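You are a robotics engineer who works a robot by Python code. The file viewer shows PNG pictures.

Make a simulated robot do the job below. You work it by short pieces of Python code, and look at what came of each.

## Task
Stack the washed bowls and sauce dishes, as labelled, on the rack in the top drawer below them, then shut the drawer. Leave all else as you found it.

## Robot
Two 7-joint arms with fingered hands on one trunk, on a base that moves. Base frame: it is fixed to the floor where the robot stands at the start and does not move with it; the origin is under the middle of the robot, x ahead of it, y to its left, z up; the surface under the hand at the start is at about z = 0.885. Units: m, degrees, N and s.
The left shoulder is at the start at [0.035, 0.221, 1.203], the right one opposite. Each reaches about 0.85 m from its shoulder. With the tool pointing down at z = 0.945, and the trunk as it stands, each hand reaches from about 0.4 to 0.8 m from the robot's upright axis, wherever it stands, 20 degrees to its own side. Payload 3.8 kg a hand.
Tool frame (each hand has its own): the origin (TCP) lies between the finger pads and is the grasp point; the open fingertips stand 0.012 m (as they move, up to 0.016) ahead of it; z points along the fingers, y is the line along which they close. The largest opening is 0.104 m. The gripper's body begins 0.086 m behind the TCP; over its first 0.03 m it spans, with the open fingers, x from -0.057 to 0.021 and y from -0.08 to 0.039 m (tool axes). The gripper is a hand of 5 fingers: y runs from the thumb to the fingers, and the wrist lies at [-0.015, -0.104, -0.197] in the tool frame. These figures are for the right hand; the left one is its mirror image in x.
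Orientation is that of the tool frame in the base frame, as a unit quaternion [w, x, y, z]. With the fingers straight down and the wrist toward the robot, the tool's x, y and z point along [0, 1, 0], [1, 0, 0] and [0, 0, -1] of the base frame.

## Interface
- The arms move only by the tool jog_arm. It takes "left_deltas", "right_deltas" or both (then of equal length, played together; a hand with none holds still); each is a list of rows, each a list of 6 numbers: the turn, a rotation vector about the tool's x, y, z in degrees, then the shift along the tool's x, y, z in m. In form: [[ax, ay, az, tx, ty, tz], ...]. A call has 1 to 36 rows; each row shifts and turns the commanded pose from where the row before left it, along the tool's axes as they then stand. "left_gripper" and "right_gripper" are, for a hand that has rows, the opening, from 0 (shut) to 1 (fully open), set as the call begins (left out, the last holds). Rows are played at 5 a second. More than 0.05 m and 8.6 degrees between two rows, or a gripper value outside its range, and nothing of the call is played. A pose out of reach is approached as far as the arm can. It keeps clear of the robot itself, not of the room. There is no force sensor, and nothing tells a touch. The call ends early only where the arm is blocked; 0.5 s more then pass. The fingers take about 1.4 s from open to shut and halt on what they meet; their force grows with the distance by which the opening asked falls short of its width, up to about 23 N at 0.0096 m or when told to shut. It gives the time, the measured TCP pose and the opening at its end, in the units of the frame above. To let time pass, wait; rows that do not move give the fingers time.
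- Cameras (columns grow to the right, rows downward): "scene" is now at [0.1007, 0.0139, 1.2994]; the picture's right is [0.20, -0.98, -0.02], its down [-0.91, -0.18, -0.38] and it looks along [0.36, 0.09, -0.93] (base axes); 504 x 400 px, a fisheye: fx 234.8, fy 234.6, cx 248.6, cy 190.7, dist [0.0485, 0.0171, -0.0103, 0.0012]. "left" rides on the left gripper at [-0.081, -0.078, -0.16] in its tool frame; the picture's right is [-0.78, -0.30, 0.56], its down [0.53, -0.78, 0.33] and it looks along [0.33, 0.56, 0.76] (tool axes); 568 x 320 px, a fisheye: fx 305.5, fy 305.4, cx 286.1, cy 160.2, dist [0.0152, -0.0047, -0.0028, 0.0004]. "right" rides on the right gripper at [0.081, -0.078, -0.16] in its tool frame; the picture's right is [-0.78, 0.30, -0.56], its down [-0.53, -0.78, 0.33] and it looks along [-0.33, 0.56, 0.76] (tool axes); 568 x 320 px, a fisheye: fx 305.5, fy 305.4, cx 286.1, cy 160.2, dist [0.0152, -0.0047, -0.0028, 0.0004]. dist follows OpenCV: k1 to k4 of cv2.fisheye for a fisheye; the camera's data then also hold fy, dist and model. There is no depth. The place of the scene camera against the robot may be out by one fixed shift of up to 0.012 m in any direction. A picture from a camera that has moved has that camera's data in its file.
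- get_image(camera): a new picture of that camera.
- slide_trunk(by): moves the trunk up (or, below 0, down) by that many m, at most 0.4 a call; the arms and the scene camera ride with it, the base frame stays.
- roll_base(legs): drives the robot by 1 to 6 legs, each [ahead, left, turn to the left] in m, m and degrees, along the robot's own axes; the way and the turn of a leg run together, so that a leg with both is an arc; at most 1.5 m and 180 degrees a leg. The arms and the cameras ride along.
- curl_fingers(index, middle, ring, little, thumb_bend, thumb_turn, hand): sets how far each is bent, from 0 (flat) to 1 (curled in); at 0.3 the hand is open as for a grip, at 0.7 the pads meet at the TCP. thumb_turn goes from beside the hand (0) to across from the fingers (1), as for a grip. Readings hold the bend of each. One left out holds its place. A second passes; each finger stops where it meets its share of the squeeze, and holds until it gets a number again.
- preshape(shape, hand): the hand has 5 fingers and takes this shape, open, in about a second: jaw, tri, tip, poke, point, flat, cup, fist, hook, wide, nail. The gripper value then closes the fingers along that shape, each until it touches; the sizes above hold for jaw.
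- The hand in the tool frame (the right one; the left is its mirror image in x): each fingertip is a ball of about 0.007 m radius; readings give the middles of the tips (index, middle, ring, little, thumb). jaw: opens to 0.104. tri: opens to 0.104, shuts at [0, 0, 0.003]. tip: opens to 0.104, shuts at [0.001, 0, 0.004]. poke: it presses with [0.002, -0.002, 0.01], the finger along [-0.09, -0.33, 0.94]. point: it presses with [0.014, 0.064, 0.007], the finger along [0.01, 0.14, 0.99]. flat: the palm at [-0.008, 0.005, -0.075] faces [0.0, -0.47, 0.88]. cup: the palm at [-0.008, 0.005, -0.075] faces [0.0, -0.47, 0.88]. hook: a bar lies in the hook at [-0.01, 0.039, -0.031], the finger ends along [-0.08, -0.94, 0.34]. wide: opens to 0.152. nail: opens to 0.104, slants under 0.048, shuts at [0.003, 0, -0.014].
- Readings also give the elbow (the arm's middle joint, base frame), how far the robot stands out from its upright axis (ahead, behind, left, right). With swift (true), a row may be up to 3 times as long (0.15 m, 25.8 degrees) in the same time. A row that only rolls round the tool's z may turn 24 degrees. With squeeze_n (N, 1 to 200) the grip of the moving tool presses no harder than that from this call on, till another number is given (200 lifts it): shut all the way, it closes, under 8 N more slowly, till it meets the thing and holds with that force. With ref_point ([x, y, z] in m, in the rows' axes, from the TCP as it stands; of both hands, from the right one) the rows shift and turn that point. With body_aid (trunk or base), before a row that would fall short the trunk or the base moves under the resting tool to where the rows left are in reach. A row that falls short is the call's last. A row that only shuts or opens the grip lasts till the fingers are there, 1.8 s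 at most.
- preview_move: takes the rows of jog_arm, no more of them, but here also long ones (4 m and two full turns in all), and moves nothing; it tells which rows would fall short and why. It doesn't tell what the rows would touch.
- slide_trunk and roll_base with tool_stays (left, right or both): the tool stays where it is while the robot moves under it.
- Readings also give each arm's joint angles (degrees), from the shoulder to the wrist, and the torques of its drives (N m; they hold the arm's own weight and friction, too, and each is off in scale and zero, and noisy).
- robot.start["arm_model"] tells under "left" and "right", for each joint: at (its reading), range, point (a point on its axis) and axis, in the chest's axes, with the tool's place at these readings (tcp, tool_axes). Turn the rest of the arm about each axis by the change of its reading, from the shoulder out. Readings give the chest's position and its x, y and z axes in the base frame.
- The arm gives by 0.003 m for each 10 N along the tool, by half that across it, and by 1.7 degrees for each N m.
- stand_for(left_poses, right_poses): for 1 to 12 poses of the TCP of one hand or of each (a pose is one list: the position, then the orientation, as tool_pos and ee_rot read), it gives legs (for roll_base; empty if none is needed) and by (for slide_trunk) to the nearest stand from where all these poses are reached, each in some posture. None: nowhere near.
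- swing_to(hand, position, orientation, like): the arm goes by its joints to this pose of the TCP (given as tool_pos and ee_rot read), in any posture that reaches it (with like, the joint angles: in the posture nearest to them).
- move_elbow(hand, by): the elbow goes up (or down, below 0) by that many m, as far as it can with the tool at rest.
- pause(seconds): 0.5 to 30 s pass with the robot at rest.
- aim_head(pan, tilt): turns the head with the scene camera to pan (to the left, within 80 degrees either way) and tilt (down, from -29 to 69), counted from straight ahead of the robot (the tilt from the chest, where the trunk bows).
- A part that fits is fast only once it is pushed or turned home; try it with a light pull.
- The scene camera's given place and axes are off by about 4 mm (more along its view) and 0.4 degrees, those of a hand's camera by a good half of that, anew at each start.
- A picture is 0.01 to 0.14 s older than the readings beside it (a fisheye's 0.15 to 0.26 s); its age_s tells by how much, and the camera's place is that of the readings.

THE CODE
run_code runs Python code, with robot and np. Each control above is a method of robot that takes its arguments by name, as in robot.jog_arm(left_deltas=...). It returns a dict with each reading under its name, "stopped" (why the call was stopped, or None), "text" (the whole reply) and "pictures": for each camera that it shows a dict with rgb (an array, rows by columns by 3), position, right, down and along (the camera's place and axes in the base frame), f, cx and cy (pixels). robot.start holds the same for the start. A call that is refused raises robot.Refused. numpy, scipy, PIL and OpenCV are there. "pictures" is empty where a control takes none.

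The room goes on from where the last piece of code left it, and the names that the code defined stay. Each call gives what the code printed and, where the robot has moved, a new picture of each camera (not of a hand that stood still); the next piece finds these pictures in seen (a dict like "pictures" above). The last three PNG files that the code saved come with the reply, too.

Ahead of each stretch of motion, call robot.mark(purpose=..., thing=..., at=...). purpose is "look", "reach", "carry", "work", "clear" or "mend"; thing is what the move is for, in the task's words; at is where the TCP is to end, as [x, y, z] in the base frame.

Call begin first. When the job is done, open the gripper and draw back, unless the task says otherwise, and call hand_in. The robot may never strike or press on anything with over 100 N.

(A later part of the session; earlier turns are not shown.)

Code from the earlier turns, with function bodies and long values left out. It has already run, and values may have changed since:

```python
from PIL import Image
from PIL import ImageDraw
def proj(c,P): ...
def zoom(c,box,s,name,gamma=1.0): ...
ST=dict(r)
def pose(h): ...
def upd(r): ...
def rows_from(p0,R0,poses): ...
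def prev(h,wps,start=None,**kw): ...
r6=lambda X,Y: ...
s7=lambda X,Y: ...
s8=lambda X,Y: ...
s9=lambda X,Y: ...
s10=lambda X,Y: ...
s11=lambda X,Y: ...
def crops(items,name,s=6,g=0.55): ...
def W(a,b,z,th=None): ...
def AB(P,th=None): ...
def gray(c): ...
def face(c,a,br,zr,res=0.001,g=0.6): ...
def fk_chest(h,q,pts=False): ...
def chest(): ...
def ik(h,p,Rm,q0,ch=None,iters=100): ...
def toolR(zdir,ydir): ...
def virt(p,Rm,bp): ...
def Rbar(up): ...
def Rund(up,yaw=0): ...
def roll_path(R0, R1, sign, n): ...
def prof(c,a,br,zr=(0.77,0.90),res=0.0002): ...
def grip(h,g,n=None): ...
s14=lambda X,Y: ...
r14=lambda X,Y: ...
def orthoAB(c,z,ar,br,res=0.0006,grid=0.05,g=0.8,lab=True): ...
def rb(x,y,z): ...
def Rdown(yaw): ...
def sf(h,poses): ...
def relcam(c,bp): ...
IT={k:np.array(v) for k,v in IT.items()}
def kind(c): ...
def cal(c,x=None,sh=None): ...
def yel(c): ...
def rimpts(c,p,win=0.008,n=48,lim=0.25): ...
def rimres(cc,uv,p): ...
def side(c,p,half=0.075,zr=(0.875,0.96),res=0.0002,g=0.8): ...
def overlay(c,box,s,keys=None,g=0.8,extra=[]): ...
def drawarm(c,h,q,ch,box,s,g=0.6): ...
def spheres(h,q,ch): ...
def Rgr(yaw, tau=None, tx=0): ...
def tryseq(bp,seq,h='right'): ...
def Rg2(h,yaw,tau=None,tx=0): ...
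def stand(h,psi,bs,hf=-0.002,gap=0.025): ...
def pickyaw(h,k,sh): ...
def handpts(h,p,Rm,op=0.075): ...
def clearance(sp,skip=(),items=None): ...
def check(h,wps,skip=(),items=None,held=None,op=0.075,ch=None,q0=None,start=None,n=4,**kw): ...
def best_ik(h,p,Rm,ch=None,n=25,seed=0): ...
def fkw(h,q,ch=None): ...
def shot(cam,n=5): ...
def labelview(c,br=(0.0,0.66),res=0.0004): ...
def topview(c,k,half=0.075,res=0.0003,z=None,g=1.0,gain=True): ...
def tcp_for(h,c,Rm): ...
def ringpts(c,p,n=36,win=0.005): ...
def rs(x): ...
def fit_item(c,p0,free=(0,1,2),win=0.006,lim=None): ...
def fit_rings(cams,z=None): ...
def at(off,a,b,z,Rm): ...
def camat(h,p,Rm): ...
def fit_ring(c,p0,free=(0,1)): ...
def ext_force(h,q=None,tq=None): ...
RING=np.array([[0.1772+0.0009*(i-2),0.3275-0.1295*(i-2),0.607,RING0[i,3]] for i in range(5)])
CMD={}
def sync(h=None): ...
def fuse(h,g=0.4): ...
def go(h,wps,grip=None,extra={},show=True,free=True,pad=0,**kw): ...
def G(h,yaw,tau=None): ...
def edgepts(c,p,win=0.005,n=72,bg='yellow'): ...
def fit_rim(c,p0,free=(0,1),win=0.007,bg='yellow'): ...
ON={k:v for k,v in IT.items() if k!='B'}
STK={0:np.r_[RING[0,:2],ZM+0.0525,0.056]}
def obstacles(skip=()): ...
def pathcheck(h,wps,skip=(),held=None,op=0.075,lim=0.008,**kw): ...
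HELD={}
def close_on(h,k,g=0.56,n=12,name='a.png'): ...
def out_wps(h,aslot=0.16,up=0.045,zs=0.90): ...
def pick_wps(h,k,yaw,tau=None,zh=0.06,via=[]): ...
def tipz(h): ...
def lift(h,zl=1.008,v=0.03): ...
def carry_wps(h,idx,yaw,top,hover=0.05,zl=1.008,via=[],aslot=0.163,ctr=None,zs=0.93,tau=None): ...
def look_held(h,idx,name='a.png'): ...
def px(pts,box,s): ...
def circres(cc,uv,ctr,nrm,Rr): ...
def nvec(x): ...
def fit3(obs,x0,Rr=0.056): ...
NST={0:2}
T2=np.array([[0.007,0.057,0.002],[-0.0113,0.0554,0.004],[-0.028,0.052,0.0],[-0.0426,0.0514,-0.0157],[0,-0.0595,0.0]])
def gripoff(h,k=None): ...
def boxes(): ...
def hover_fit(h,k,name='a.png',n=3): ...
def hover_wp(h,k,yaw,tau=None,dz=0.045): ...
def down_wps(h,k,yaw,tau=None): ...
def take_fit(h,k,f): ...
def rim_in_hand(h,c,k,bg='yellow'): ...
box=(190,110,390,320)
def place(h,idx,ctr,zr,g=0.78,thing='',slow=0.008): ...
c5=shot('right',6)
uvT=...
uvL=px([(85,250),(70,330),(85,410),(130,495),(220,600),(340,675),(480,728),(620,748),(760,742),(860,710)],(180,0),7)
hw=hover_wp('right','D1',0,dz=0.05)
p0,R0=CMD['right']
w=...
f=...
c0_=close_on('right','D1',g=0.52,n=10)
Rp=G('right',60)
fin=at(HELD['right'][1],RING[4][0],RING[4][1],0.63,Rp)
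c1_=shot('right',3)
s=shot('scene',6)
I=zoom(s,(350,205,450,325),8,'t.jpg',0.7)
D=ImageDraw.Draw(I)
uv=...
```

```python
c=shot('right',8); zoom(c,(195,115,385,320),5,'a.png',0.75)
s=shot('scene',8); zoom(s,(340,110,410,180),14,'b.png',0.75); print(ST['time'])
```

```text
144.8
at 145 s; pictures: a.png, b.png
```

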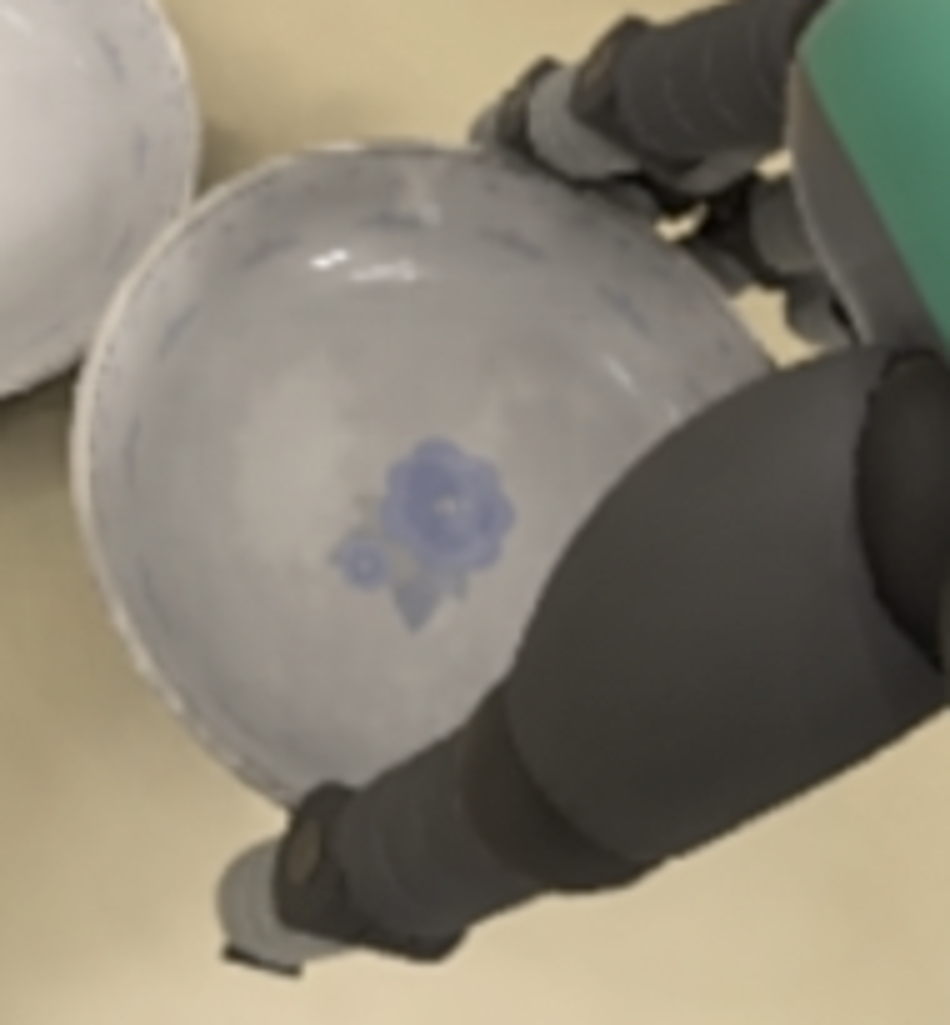

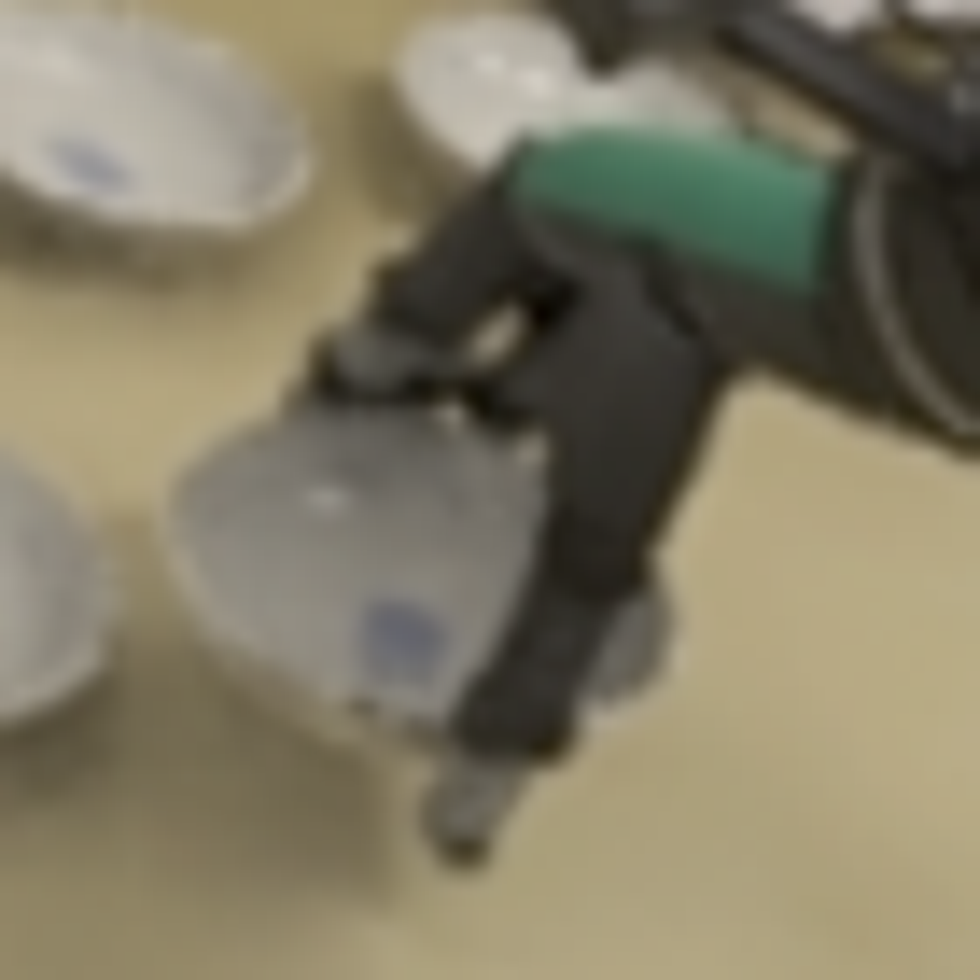

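```python
uvD=px([(380,141),(300,151),(220,184),(150,245),(100,320),(73,410),(73,500),(95,590),(135,675),(200,750),(280,808),(460,148),(690,248),(735,300),(770,358)],(195,115),5)
def depths(h,x):
    tp,tR=pose(h); T=tp+tR.apply(np.array(ST[h+'_fingertips'])); n=nvec(x[3:5]); d=T-W(*x[:3]); dz=d@n
    print('off',tR.inv().apply(W(*x[:3])-tp).round(4),'depth',(-dz).round(4),'radial',np.linalg.norm(d-dz[:,None]*n,axis=1).round(4))
for Rr in (0.050,0.051):
    x=fit3([(c,uvD,1)],[0.418,0.195,0.955,0,0],Rr); print(x); depths('right',x[0])
print(fit_ring(s,RING[4]), fit_ring(s,RING[4],free=(0,1,3)), fit_ring(s,RING[3],free=(0,1,3)), fit_ring(s,RING[2],free=(0,1,3)))
```

```text
(array([0.4198, 0.1961, 0.9564, 0.0247, 0.1223]), np.float64(0.35), array([0.0008, 0.0001, 0.0016, 0.0174, 0.0113]))
off [ 0.0006  0.0021 -0.0067] depth [0.0055 0.0118 0.0134 0.0028 0.0107] radial [0.0581 0.0519 0.0571 0.0674 0.0581]
(array([0.4215, 0.1951, 0.9531, 0.0247, 0.1223]), np.float64(0.35), array([0.0008, 0.0001, 0.0016, 0.0174, 0.0113]))
off [-0.0011  0.0037 -0.0036] depth [ 0.0022  0.0085  0.01   -0.0006  0.0073] radial [0.0564 0.0501 0.0553 0.0656 0.0599]
(array([0.1783, 0.0736, 0.607 , 0.036 ]), 42, 0.22) (array([0.1781, 0.0739, 0.607 , 0.0353]), 44, 0.11) (array([0.1781, 0.201 , 0.607 , 0.0302]), 41, 0.13) (array([0.177 , 0.3294, 0.607 , 0.028 ]), 48, 0.12)
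at 145 s; pictures: none, as the robot has not moved
```

```python
HELD['right']=('D1',np.array([0.0,0.0025,-0.0055])); o=HELD['right'][1]
Rp=G('right',62)
w=[(at(o,0.335,0.10,0.955,G('right',50)),G('right',50))]
if pathcheck('right',w,held=(o,0.051,0.024),op=0.06):
    go('right',w,vend=0.025); c2_=shot('right',4); print(ST['right_fingertips'])
    Image.fromarray(np.hstack([np.array(zoom(x,box,3,'t.jpg',0.75)) for x in (c,c2_)])).save('a.png'); x=rim_in_hand('right',c2_,'D1')
    if x is not None: depths('right',x)
```

```text
every row is in reach ([('D2', (0.035, 50, 0)), ('counter', (0.046, 48, 8)), ('cab', (0.091, 48, 8)), ('D3', (0.118, 17, 0))], np.float64(0.0001), array([ 84.,  67., -86.,  75., 124., -64., -49.]))
right rows 8 at [0.3336 0.0991 0.9501] err [0.0011 0.0002 0.0005] rot 0.7 open 0.0932 q [84.6, 67.4, -86.9, 75.4, 124.8, -63.6, -49.4] t 146.8
[[0.0059, 0.0574, 0.0028], [-0.0113, 0.052, 0.0036], [-0.0279, 0.0517, -0.0003], [-0.0428, 0.0513, -0.016], [-0.0003, -0.0569, 0.0019]]
rim [ 0.3374  0.0997  0.9529 -0.0387  0.0369] n 24 res 0.13 off [-0.0019  0.0029 -0.0032]
off [-0.0019  0.0029 -0.0032] depth [ 0.0021  0.0074  0.0079 -0.0034  0.0063] radial [0.0553 0.0499 0.0548 0.0646 0.0597]
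at 147 s; pictures: scene, right, a.png
```

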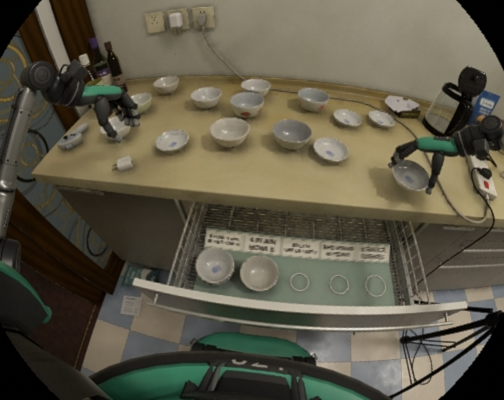

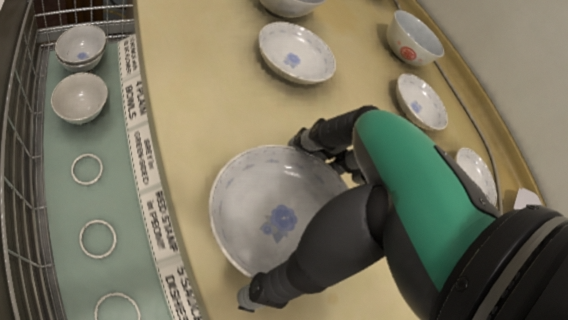

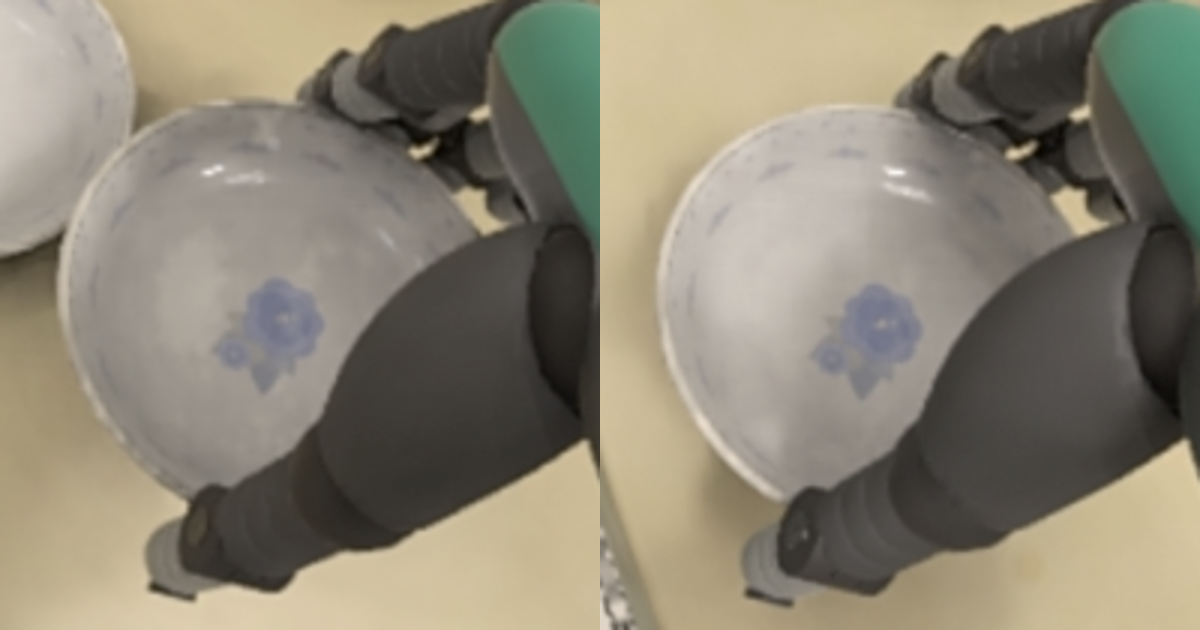

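```python
c=shot('right',8)
for i in (2,3,4): print(i,RING[i],fit_ring(c,RING[i]),fit_ring(c,RING[i],free=(0,1,3)))
overlay(c,(40,10,200,320),3,keys=[],extra=[RING[2],RING[3],RING[4],STK[0],STK[1]],g=0.7).save('a.png')
s=shot('scene',6)
from scipy.optimize import least_squares
for i in (2,3):
    u1=ringpts(c,fit_ring(c,RING[i])[0],n=48); u2=ringpts(s,fit_ring(s,RING[i])[0],n=48)
    r_=least_squares(lambda x:np.r_[rimres(cal(c),u1,x),rimres(cal(s),u2,x)],RING[i],x_scale=0.002,loss='soft_l1',f_scale=0.5); print(i,r_.x.round(4))
o=np.array([-0.002,0.001,-0.011])
for tau in (3,6):
    for yaw in (72,80,88):
        Rp=Rg2('right',yaw,tau,0); b_=0.071
        st=(at(o,0.2,b_,0.96,Rp),Rp)
        w=[(at(o,0.166,b_,0.89,Rp),Rp),(at(o,0.166,b_,0.80,Rp),Rp),(at(o,0.178,b_,0.68,Rp),Rp),(at(o,0.178,b_,0.629,Rp),Rp)]
        q0=ik('right',*st,ST['right_joint angles'])[0]
        print(tau,yaw,check('right',w,items=obstacles(),start=st,q0=q0,op=0.064,n=4)); print('   ',prev('right',[st]+w).split('\n')[0][:150])
```

```text
2 [0.1772 0.3275 0.607  0.0285] (array([0.173 , 0.3277, 0.607 , 0.0285]), 48, 0.26) (array([0.173 , 0.3277, 0.607 , 0.028 ]), 48, 0.1)
3 [0.1781 0.198  0.607  0.03  ] (array([0.1762, 0.1996, 0.607 , 0.03  ]), 48, 0.1) (array([0.1762, 0.1996, 0.607 , 0.0301]), 48, 0.08)
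4 [0.179  0.0685 0.607  0.036 ] (array([0.1794, 0.0705, 0.607 , 0.036 ]), 24, 0.25) (array([0.1796, 0.0716, 0.607 , 0.0352]), 25, 0.13)
2 [0.1737 0.3275 0.6081 0.028 ]
3 [0.1765 0.1998 0.6071 0.0301]
3 72 ([('panel', (0.004, 0, 7)), ('railR', (0.014, 3, 9)), ('counter', (0.037, 26, 3)), ('frontrail', (0.042, 0, 9))], np.float64(0.0001), array([  51.,   58., -100.,   59.,  153.,  -43., -116.]))
    every row is in reach
3 80 ([('panel', (0.013, 0, 7)), ('railR', (0.015, 3, 9)), ('counter', (0.039, 4, 9)), ('frontrail', (0.043, 0, 9))], np.float64(0.0001), array([  51.,   56.,  -98.,   55.,  148.,  -49., -119.]))
    every row is in reach
3 88 ([('railR', (0.016, 3, 9)), ('panel', (0.023, 0, 7)), ('counter', (0.025, 4, 9)), ('frontrail', (0.047, 0, 9))], np.float64(0.0001), array([  51.,   53.,  -97.,   51.,  144.,  -55., -123.]))
    every row is in reach
6 72 ([('panel', (0.012, 0, 7)), ('railR', (0.012, 3, 9)), ('counter', (0.036, 27, 4)), ('label', (0.04, 26, 9))], np.float64(0.0001), array([  50.,   56.,  -99.,   56.,  151.,  -47., -114.]))
    every row is in reach
6 80 ([('railR', (0.013, 3, 9)), ('panel', (0.021, 0, 7)), ('counter', (0.03, 4, 9)), ('label', (0.047, 26, 9))], np.float64(0.0001), array([  51.,   53.,  -98.,   51.,  147.,  -53., -117.]))
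    every row is in reach
6 88 ([('railR', (0.015, 2, 9)), ('counter', (0.016, 4, 9)), ('panel', (0.032, 0, 7)), ('frontrail', (0.054, 0, 9))], np.float64(0.0001), array([  51.,   50.,  -97.,   47.,  142.,  -59., -121.]))
    every row is in reach
at 147 s; pictures: scene, a.png
```

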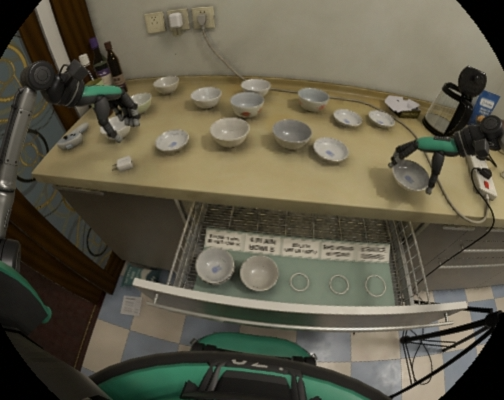

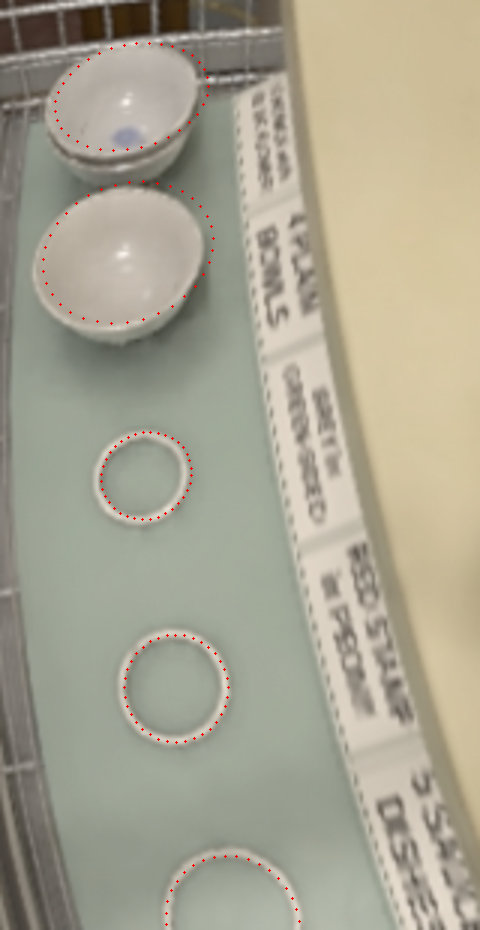

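```python
RING[:,1]=[0.5865,0.458,0.329,0.2005,0.0725]; RING[:,0]=[0.1755,0.1762,0.177,0.178,0.179]
TX=0.0; TAUD=4
def gripoff(h,k=None):
    dish=(k is not None and k.startswith('D'))
    return np.array([-0.002 if h=='right' else 0.002,0.0,-0.0105 if dish else -0.016])
p0,R0=CMD['right']
robot.mark(purpose='mend',thing='sauce dish',at=[float(x) for x in p0+[0,0,-0.046]])
go('right',[(p0+[0,0,-0.034],R0,0.02),(p0+[0,0,-0.046],R0,0.008)],vend=0.005,free=False); print(tipz('right'))
grip('right',0.78); HELD.pop('right')
IT['D1'][:2]=[0.3368,0.0997]; ON['D1']=IT['D1']
c,f,e_=hover_fit('right','D1')
take_fit('right','D1',f)
w=down_wps('right','D1',50,TAUD)[-1:]; print((w[-1][0]+w[-1][1].apply(T2))[:,2].round(4), AB(w[-1][0]-CMD['right'][0]).round(4))
```

```text
right rows 4 at [0.3345 0.0988 0.9037] err [ 0.0015 -0.0002 -0.0001] rot 0.3 open 0.0952 q [79.3, 65.4, -86.7, 72.6, 125.4, -60.1, -53.2] t 148.1
[0.9031 0.8987 0.8988 0.9111 0.9009]
right opening 0.1196 tips [[0.0065, 0.0661, -0.0023], [-0.0114, 0.0656, 0.0004], [-0.0274, 0.0658, -0.003], [-0.0435, 0.0645, -0.0237], [0.0005, -0.0672, -0.0021]] t 149.8
fit D1 [0.3366 0.0983 0.9075 0.0513] 26 0.05 map [0.3368 0.0997 0.9075 0.0513]
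[0.8957 0.8924 0.8952 0.9099 0.8972] [ 0.0017  0.0017 -0.0066]
at 150 s; pictures: scene, right, a.png
```

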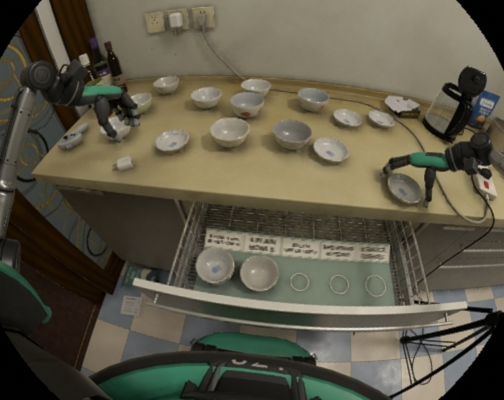

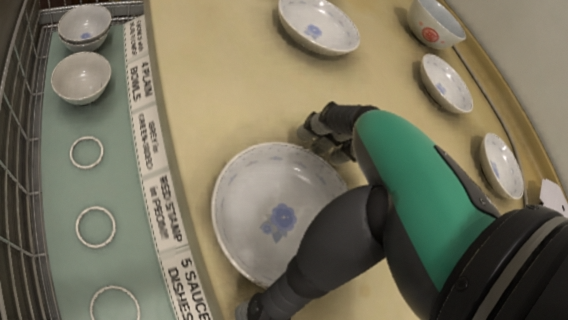

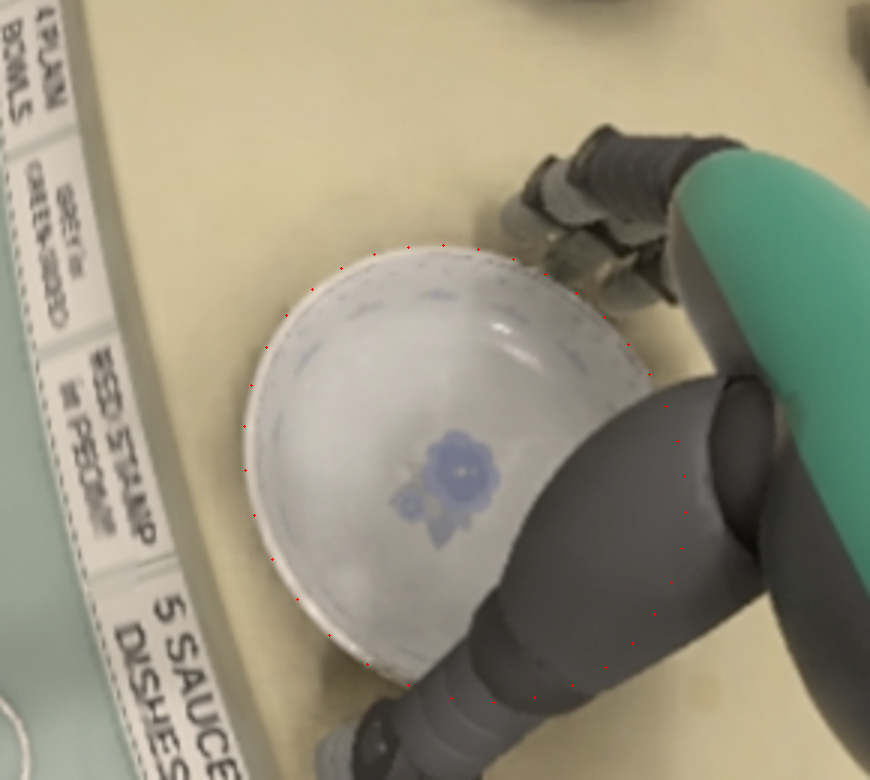

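```python
go('right',w); print(tipz('right'))
c0_=close_on('right','D1',g=0.52,n=8); print(tipz('right'),ST['right_bend'])
Rp=G('right',82,TAUD); fin=at(HELD['right'][1],RING[4][0],RING[4][1],0.63,Rp)
robot.mark(purpose='carry',thing='sauce dish',at=[float(x) for x in fin])
print(lift('right',zl=0.95))
c1_=shot('right',3); x=rim_in_hand('right',c1_,'D1')
if x is not None: depths('right',x)
Image.fromarray(np.hstack([np.array(zoom(x_,box,3,'t.jpg',0.75)) for x_ in (c0_,c1_)])).save('a.png')
```

```text
right rows 4 at [0.334  0.101  0.8974] err [-0.0007  0.0003  0.0002] rot 0.2 open 0.1193 q [79.5, 68.5, -88.0, 80.9, 117.6, -52.3, -50.0] t 150.8
[0.9003 0.8961 0.8984 0.9182 0.8996]
opening 0.1036 tips [[0.0051, 0.0613, 0.0021], [-0.0114, 0.051, 0.004], [-0.028, 0.0496, 0.0], [-0.0428, 0.0486, -0.0145], [0.0006, -0.0636, 0.0005]]
rim [0.3371 0.0981 0.9075 0.0513] 17 0.14 map [0.3368 0.099  0.9075 0.0513] off [-0.0023  0.0009 -0.0101] t 152.0
[0.8961 0.893  0.8958 0.9092 0.8969] [0.3, 0.36, 0.38, 0.39, 0.37, 0.98]
right rows 4 at [0.3349 0.0982 0.9385] err [ 0.0005 -0.0026 -0.0016] rot 0.2 open 0.1001 q [82.9, 70.3, -85.5, 83.2, 115.9, -57.1, -46.2] t 153.4
tips [[0.0059, 0.058, 0.0022], [-0.0114, 0.0477, 0.0039], [-0.0275, 0.0439, 0.0001], [-0.0431, 0.0465, -0.013], [0.0002, -0.0589, 0.0022]]
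False
rim [ 0.3373  0.0984  0.9487 -0.0675 -0.0163] n 14 res 0.07 off [-0.001   0.0016 -0.0103]
off [-0.001   0.0016 -0.0103] depth [0.015  0.018  0.0158 0.0047 0.0087] radial [0.0562 0.0459 0.0484 0.0614 0.0612]
at 153 s; pictures: scene, right, a.png
```

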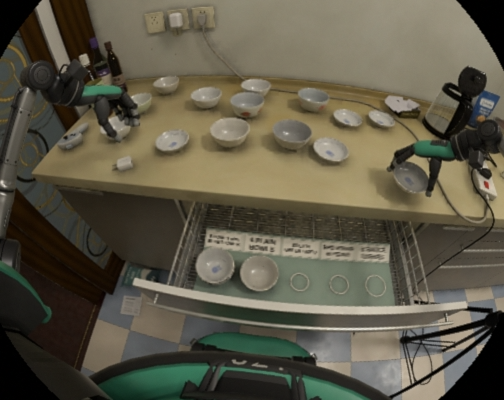

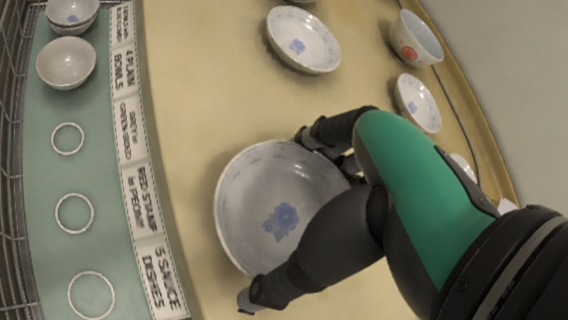

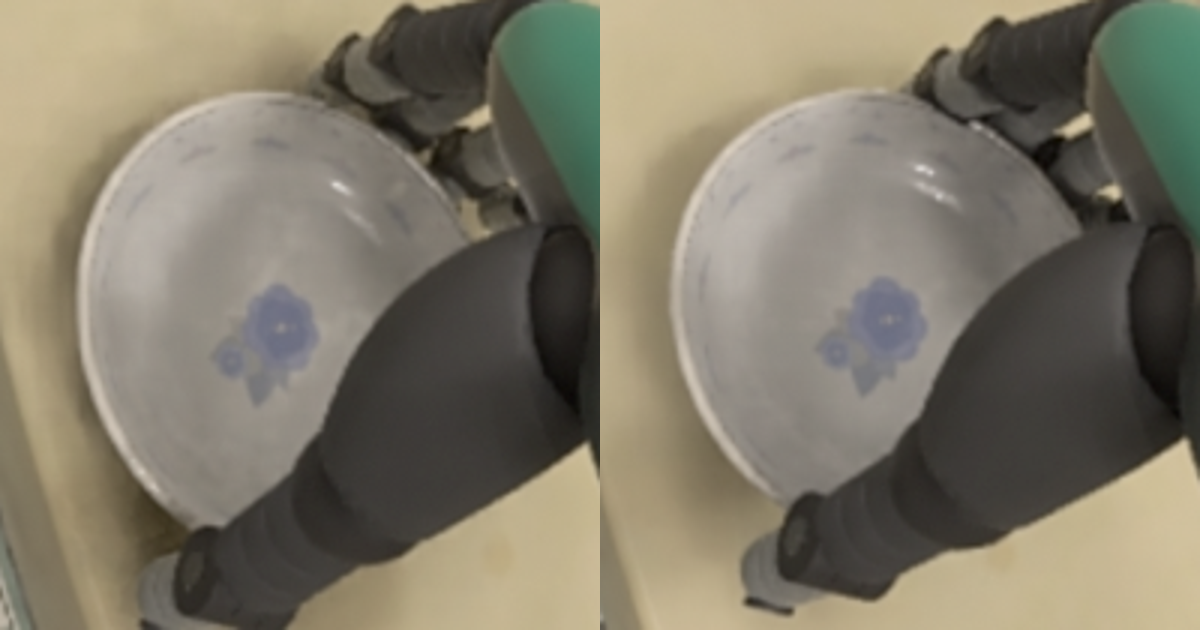

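```python
ON.pop('D1',None); HELD['right']=('D1',np.array([-0.0015,0.001,-0.011])); o=HELD['right'][1]
w=carry_wps('right',4,82,0.6285,hover=0.035,zl=0.953,aslot=0.168,tau=TAUD,zs=0.91)
wf=[(at(o,RING[4][0],RING[4][1],0.631,Rp),Rp)]
pathcheck('right',w+wf,held=(o,0.051,0.024),op=0.064)
if pathcheck('right',w,held=(o,0.051,0.024),op=0.06):
    go('right',w); c,pr=look_held('right',4); print(ST['right_fingertips'],ST['right_elbow']); x=rim_in_hand('right',c,'D1','green')
    if x is not None: depths('right',x)
    print(fit_ring(c,RING[3]),fit_ring(c,RING[2]))
```

```text
every row is in reach ([('railR', (0.017, 3, 14)), ('panel', (0.019, 0, 12)), ('counter', (0.032, 4, 14)), ('frontrail', (0.048, 0, 14))], np.float64(0.0), array([  50.,   55.,  -95.,   53.,  144.,  -52., -118.]))
every row is in reach ([('panel', (0.019, 0, 12)), ('railR', (0.031, 29, 10)), ('counter', (0.034, 4, 13)), ('frontrail', (0.05, 42, 10))], np.float64(0.0), array([  53.,   61.,  -96.,   63.,  141.,  -51., -113.]))
right rows 14 at [0.1745 0.0705 0.6521] err [-0.0022 -0.0014 -0.0005] rot 0.2 open 0.0962 q [53.2, 60.8, -96.4, 63.3, 140.9, -51.0, -112.9] t 156.9
held at [0.1769 0.0712 0.663  0.0513]
[[0.005, 0.0568, 0.0025], [-0.0114, 0.0477, 0.0039], [-0.0275, 0.0439, 0.0001], [-0.0431, 0.0465, -0.013], [0.0002, -0.0589, 0.0022]] [-0.0373, -0.0196, 1.0892]
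rim [ 0.178   0.0724  0.6631 -0.0649 -0.0118] n 15 res 0.10 off [-0.0024  0.0024 -0.0112]
off [-0.0024  0.0024 -0.0112] depth [0.0139 0.0173 0.0156 0.0048 0.0115] radial [0.0549 0.0454 0.0473 0.0598 0.0617]
(array([0.1781, 0.2045, 0.607 , 0.03  ]), 42, 0.18) (array([0.177 , 0.3328, 0.607 , 0.0285]), 48, 0.31)
at 157 s; pictures: scene, right, a.png
```

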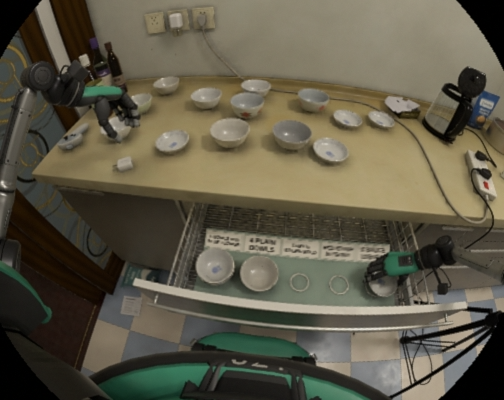

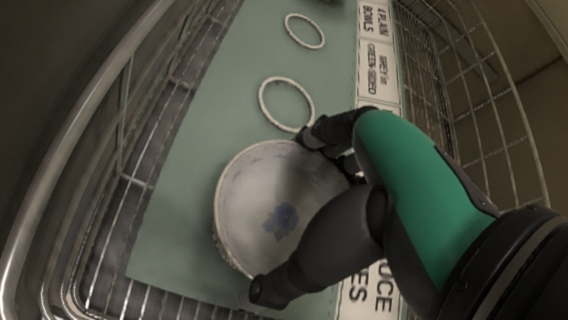

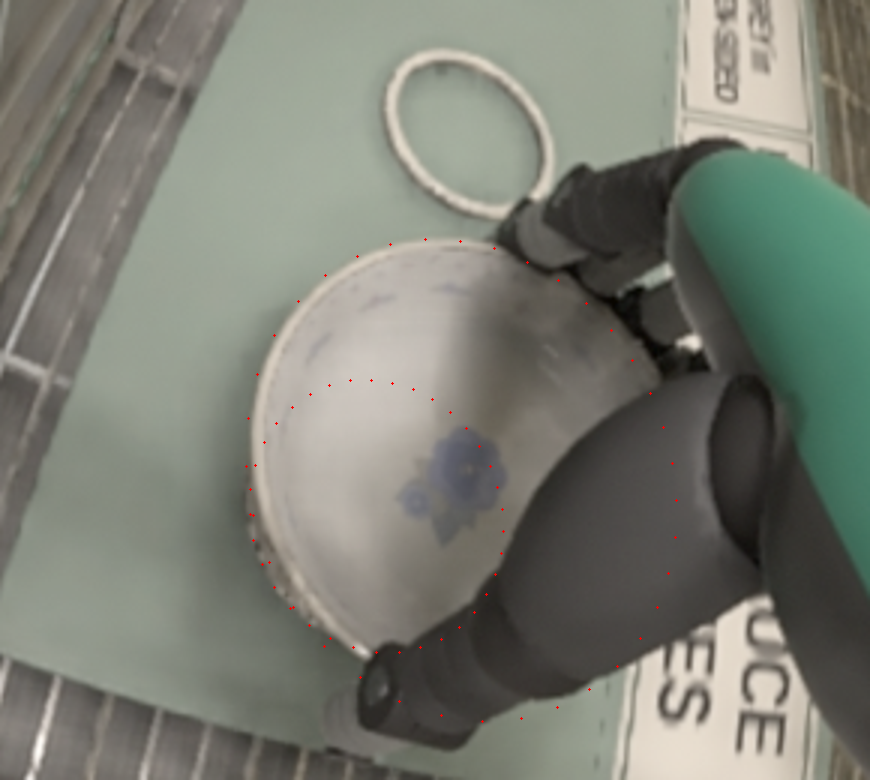

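```python
HELD['right']=('D1',np.array([-0.0022,0.002,-0.0112]))
d=AB(CMD['right'][0])-AB(pose('right')[0]); print(d.round(4))
place('right',4,(0.179+d[0],0.0738+d[1]),0.6322,g=0.76,thing='sauce dish')
c=shot('right',4); f=fit_rim(c,[0.179,0.074,0.6285,0.0513],bg='green'); print(f)
overlay(c,(130,60,420,320),3,keys=[],extra=[f[0]],g=0.7).save('a.png')
```

```text
[0.0013 0.0008 0.0003]
right rows 4 at [0.177  0.073  0.6216] err [-0.0001 -0.0001  0.0004] rot 0.2 open 0.1005 q [49.2, 54.5, -94.1, 53.6, 142.9, -52.5, -117.2] t 158.0
dtorque [-0.7 -0.2 -0.7 -0.4 -0.1 -0.1 -0. ] tips z [0.6189 0.6167 0.6193 0.6312 0.6196]
right opening 0.1139 tips [[0.0062, 0.0647, 0.0], [-0.0106, 0.0649, 0.0015], [-0.0279, 0.0651, -0.0015], [-0.0423, 0.0597, -0.0212], [0.0, -0.0654, -0.0006]] t 159.6
(array([0.1797, 0.0764, 0.6285, 0.0513]), 15, 0.02)
at 160 s; pictures: scene, right, a.png
```

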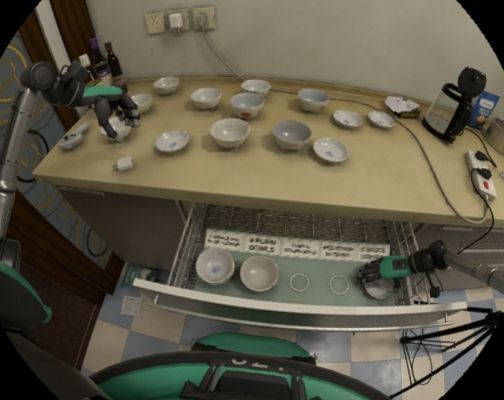

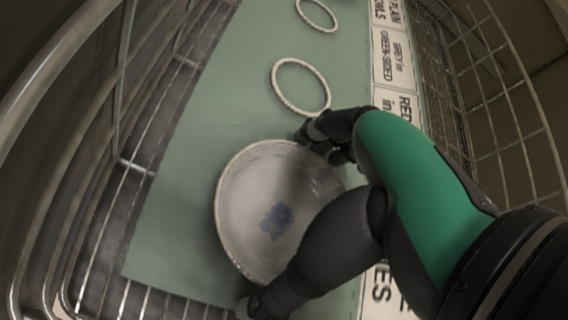

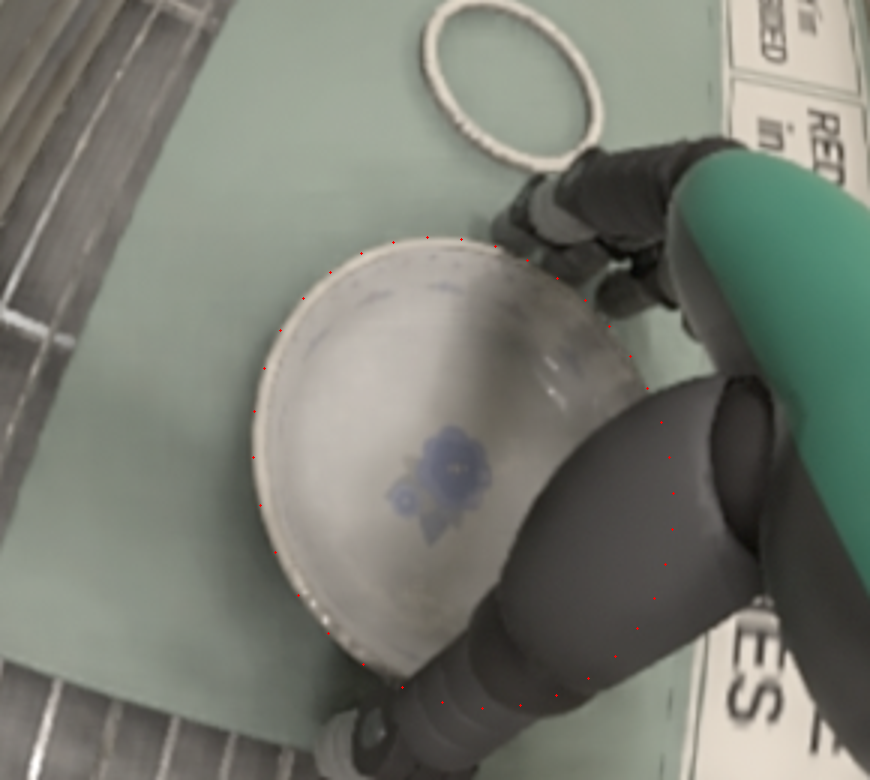

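```python
STK[4]=np.array([0.1795,0.075,0.630,0.0513]); NST[4]=1
def lift(h,zl=1.008,v=0.03):
    k,o=HELD[h]; p0,R0=CMD[h]; c0=AB(p0+R0.apply(o))
    ok=go(h,[(p0+[0,0,0.012],R0,0.008),(p0+[0,0,zl-c0[2]],R0,v)],vend=0.03,free=False)
    print('tips',ST[h+'_fingertips']); ON.pop(k,None); return ok
def pick(h,k,yaw,tau,g,n,zl,thing,dest):
    go(h,down_wps(h,k,yaw,tau)); z0=tipz(h)
    c0_=close_on(h,k,g=g,n=n); print('tips z',tipz(h))
    robot.mark(purpose='carry',thing=thing,at=[float(x) for x in dest])
    lift(h,zl=zl)
    c1_=shot(h,3); x=rim_in_hand(h,c1_,k)
    if x is not None: depths(h,x)
    bx=(190,110,390,320) if h=='right' else (178,110,378,320)
    Image.fromarray(np.hstack([np.array(zoom(x_,bx,3,'t.jpg',0.75)) for x_ in (c0_,c1_)])).save('a.png'); return c1_,x
hw=hover_wp('right','D2',12,TAUD,dz=0.05)
p0,R0=CMD['right']
w=[(p0+[0,0,0.04],R0,0.025),(W(0.166,0.075,0.80),R0),(W(0.166,0.09,0.90),R0),(W(0.23,0.14,0.975),G('right',65,TAUD)),(hw[0]+W(-0.025,-0.015,0.025),hw[1]),hw]
pathcheck('right',w+down_wps('right','D2',12,TAUD),skip=('stack4','D2'),op=0.068,lim=0.005)
if pathcheck('right',w,skip=('stack4',),op=0.068,lim=0.005):
    robot.mark(purpose='reach',thing='sauce dish',at=[float(x) for x in down_wps('right','D2',12,TAUD)[-1][0]])
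    go('right',w,grip=0.8); c,f,e_=hover_fit('right','D2'); print(fit_rim(c,IT['GREY']),fit_rim(c,IT['D3']),fit_rim(c,IT['STAMP']))
    s=shot('scene',6); overlay(s,(320,255,410,310),10,keys=[],extra=[STK[4],RING[3]],g=0.75).save('b.png')
```

```text
every row is in reach ([('counter', (-0.001, 17, 21)), ('panel', (0.02, 0, 1)), ('railR', (0.025, 29, 1)), ('GREY', (0.034, 15, 21))], np.float64(0.0002), array([ 84.,  37., -93.,  74.,  67., -45.,  36.]))
every row is in reach ([('panel', (0.02, 0, 1)), ('railR', (0.025, 29, 1)), ('D2', (0.029, 17, 18)), ('counter', (0.033, 4, 0))], np.float64(0.0), array([ 89.,  39., -91.,  77.,  70., -50.,  35.]))
right rows 19 at [0.4565 0.2933 0.9491] err [ 0.0016 -0.0006  0.0019] rot 0.2 open 0.1202 q [87.2, 38.8, -87.4, 77.4, 68.5, -52.3, 34.1] t 164.0
fit D2 [0.4544 0.2905 0.9075 0.0509] 30 0.31 map [0.4555 0.2912 0.9075 0.0509]
(array([0.4799, 0.4044, 0.9375, 0.056 ]), 51, 0.27) (array([0.64387207, 0.20839775, 0.9075    , 0.0512057 ]), 7, 9) (array([0.7078, 0.3284, 0.9435, 0.0568]), 36, 0.16)
at 164 s; pictures: scene, right, a.png, b.png
```

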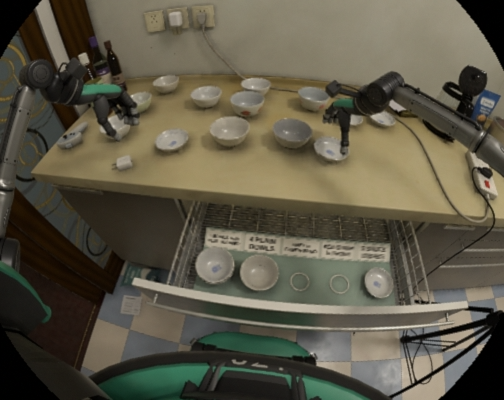

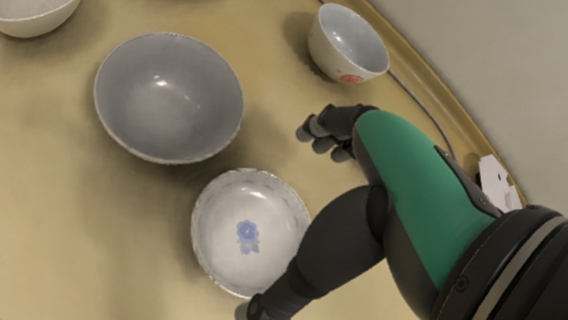

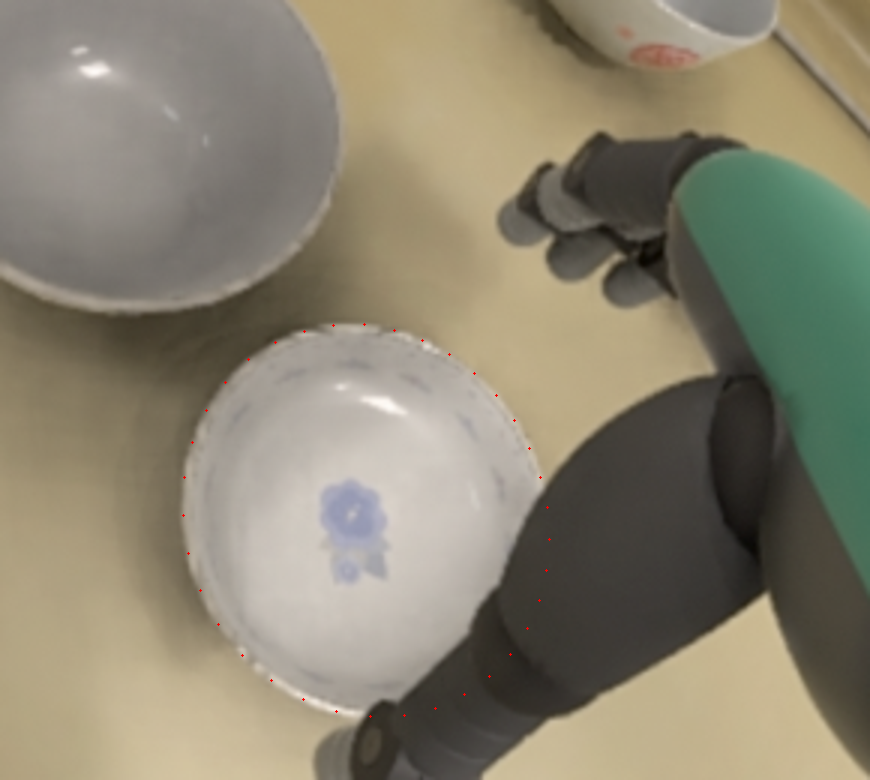

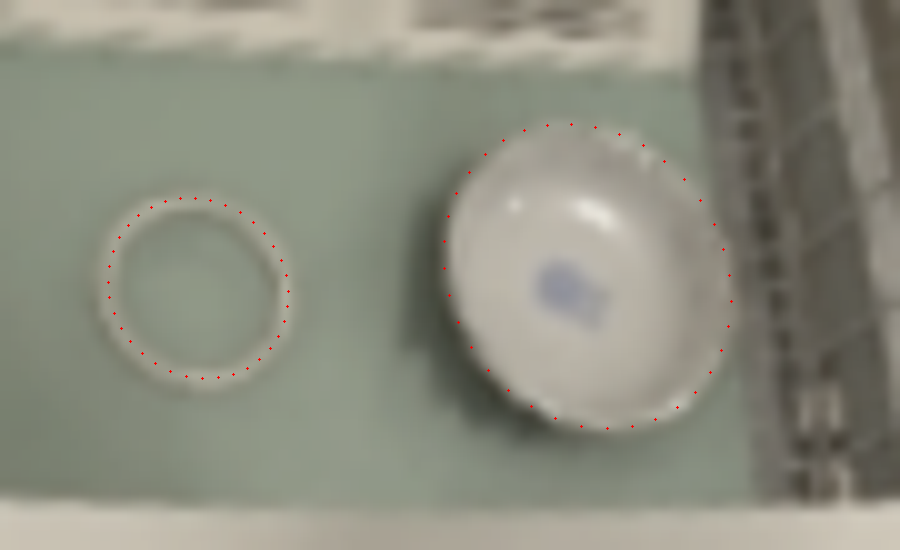

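```python
def gripoff(h,k=None):
    dish=(k is not None and k.startswith('D'))
    return np.array([-0.002 if h=='right' else 0.002,0.0,-0.010 if dish else -0.016])
take_fit('right','D2',f)
c,x=pick('right','D2',12,TAUD,0.52,9,0.955,'sauce dish',W(0.178,0.074,0.635))
```

```text
right rows 4 at [0.4534 0.294  0.8952] err [ 0.0005  0.0006 -0.0025] rot 0.2 open 0.1202 q [82.5, 37.6, -89.7, 75.3, 64.9, -46.6, 36.0] t 165.1
opening 0.1027 tips [[0.0062, 0.0607, 0.002], [-0.0112, 0.0496, 0.0043], [-0.0281, 0.0514, -0.0002], [-0.0418, 0.0514, -0.0153], [0.0, -0.0603, 0.0011]]
rim [0.45343633 0.29083204 0.9075     0.05091113] 6 9 map [0.4534 0.2908 0.9075 0.0509] off [-0.0021  0.0006 -0.0098] t 166.3
tips z [0.8966 0.8931 0.8964 0.9105 0.8965]
right rows 4 at [0.4527 0.2929 0.944 ] err [-0.0004 -0.0008 -0.0014] rot 0.4 open 0.0874 q [86.1, 38.7, -87.2, 77.7, 67.1, -52.2, 34.7] t 167.6
tips [[0.0057, 0.0505, 0.0043], [-0.0118, 0.0461, 0.0042], [-0.0282, 0.0467, -0.0004], [-0.0418, 0.0485, -0.0147], [0.0002, -0.0488, 0.0031]]
few 1
at 168 s; pictures: scene, right, a.png
```

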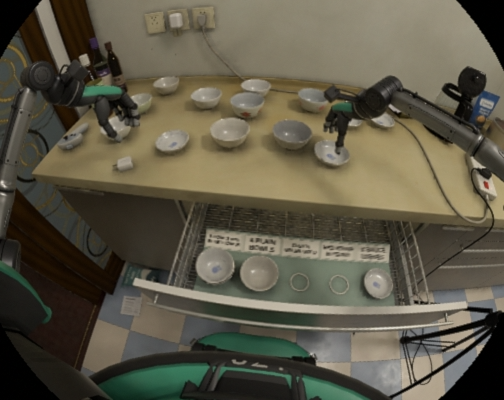

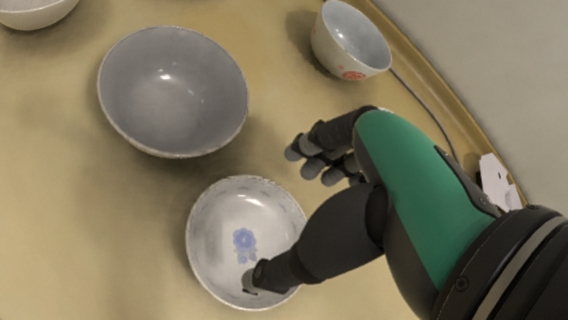

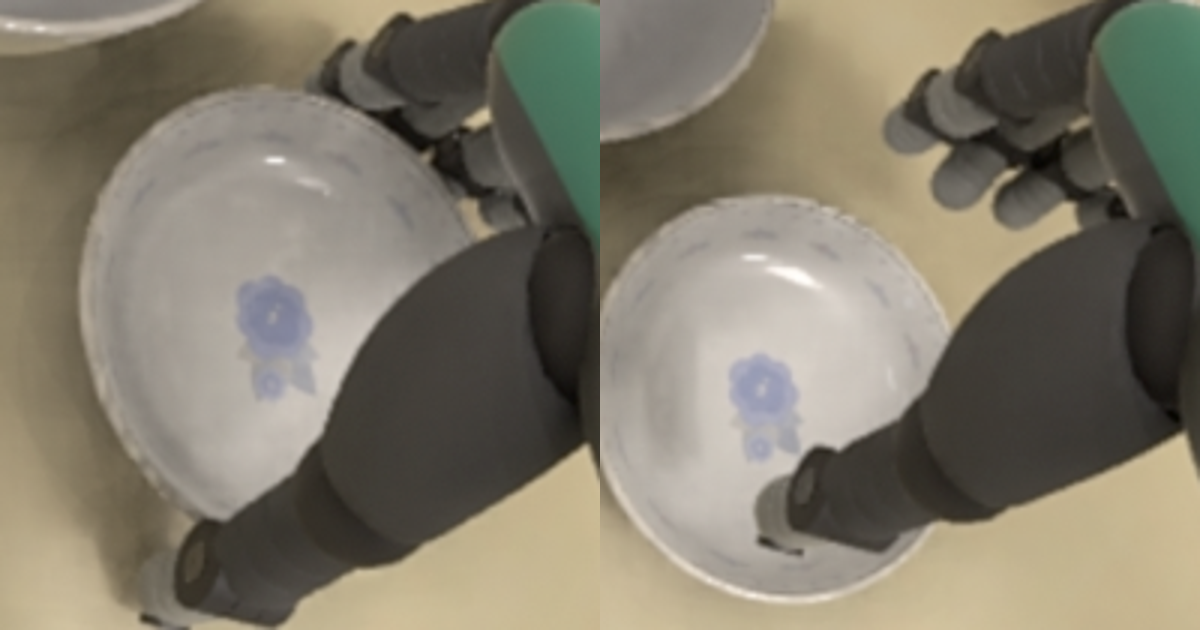

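```python
HELD.pop('right',None)
c=shot('right',4); f,n_,e_=fit_rim(c,[0.445,0.289,0.9075,0.0509]); f,n_,e_=fit_rim(c,f); print(f,n_,e_)
overlay(c,(130,60,420,320),3,keys=[],extra=[f],g=0.75).save('b.png')
def gripoff(h,k=None):
    dish=(k is not None and k.startswith('D'))
    return np.array([-0.002 if h=='right' else 0.002,0.0,-0.0085 if dish else -0.016])
def settle(h,dz=0.002,n=3):
    p0,R0=CMD[h]; rows=rows_from(p0,R0,[(p0+[0,0,dz],R0)])+[[0.]*6]*n
    upd(robot.jog_arm(**{h+'_deltas':rows})); CMD[h]=(p0+[0,0,dz],R0); T=np.array(ST[h+'_fingertips'])
    print('settled',T[:,1].round(4),'span %.4f'%(T[0,1]-T[4,1]),'z',tipz(h),'t',ST['time']); return T[0,1]-T[4,1]
if e_<0.5:
    take_fit('right','D2',f); w=down_wps('right','D2',12,TAUD)
    robot.mark(purpose='mend',thing='sauce dish',at=[float(x) for x in w[-1][0]])
    go('right',w,grip=0.8,pad=1); print(tipz('right'))
    c0_=close_on('right','D2',g=0.52,n=10); print(tipz('right'))
```

```text
[0.4436 0.2902 0.9075 0.0509] 45 0.19
right rows 5 at [0.4427 0.2918 0.8983] err [-0.0008 -0.0018 -0.0009] rot 0.4 open 0.1218 q [83.0, 39.6, -90.1, 79.0, 63.6, -47.6, 37.9] t 169.8
[0.9005 0.899  0.9004 0.9204 0.9026]
opening 0.0999 tips [[0.0067, 0.0549, 0.0042], [-0.0104, 0.0478, 0.0041], [-0.0281, 0.0476, -0.0001], [-0.0433, 0.0458, -0.0143], [0.0, -0.0617, -0.0006]]
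rim [0.44395415 0.29102899 0.9075     0.05091113] 11 9 map [0.444  0.291  0.9075 0.0509] off [-0.0001  0.0002 -0.0046] t 170.9
[0.8995 0.8984 0.9014 0.9145 0.9032]
at 171 s; pictures: scene, right, b.png, a.png
```

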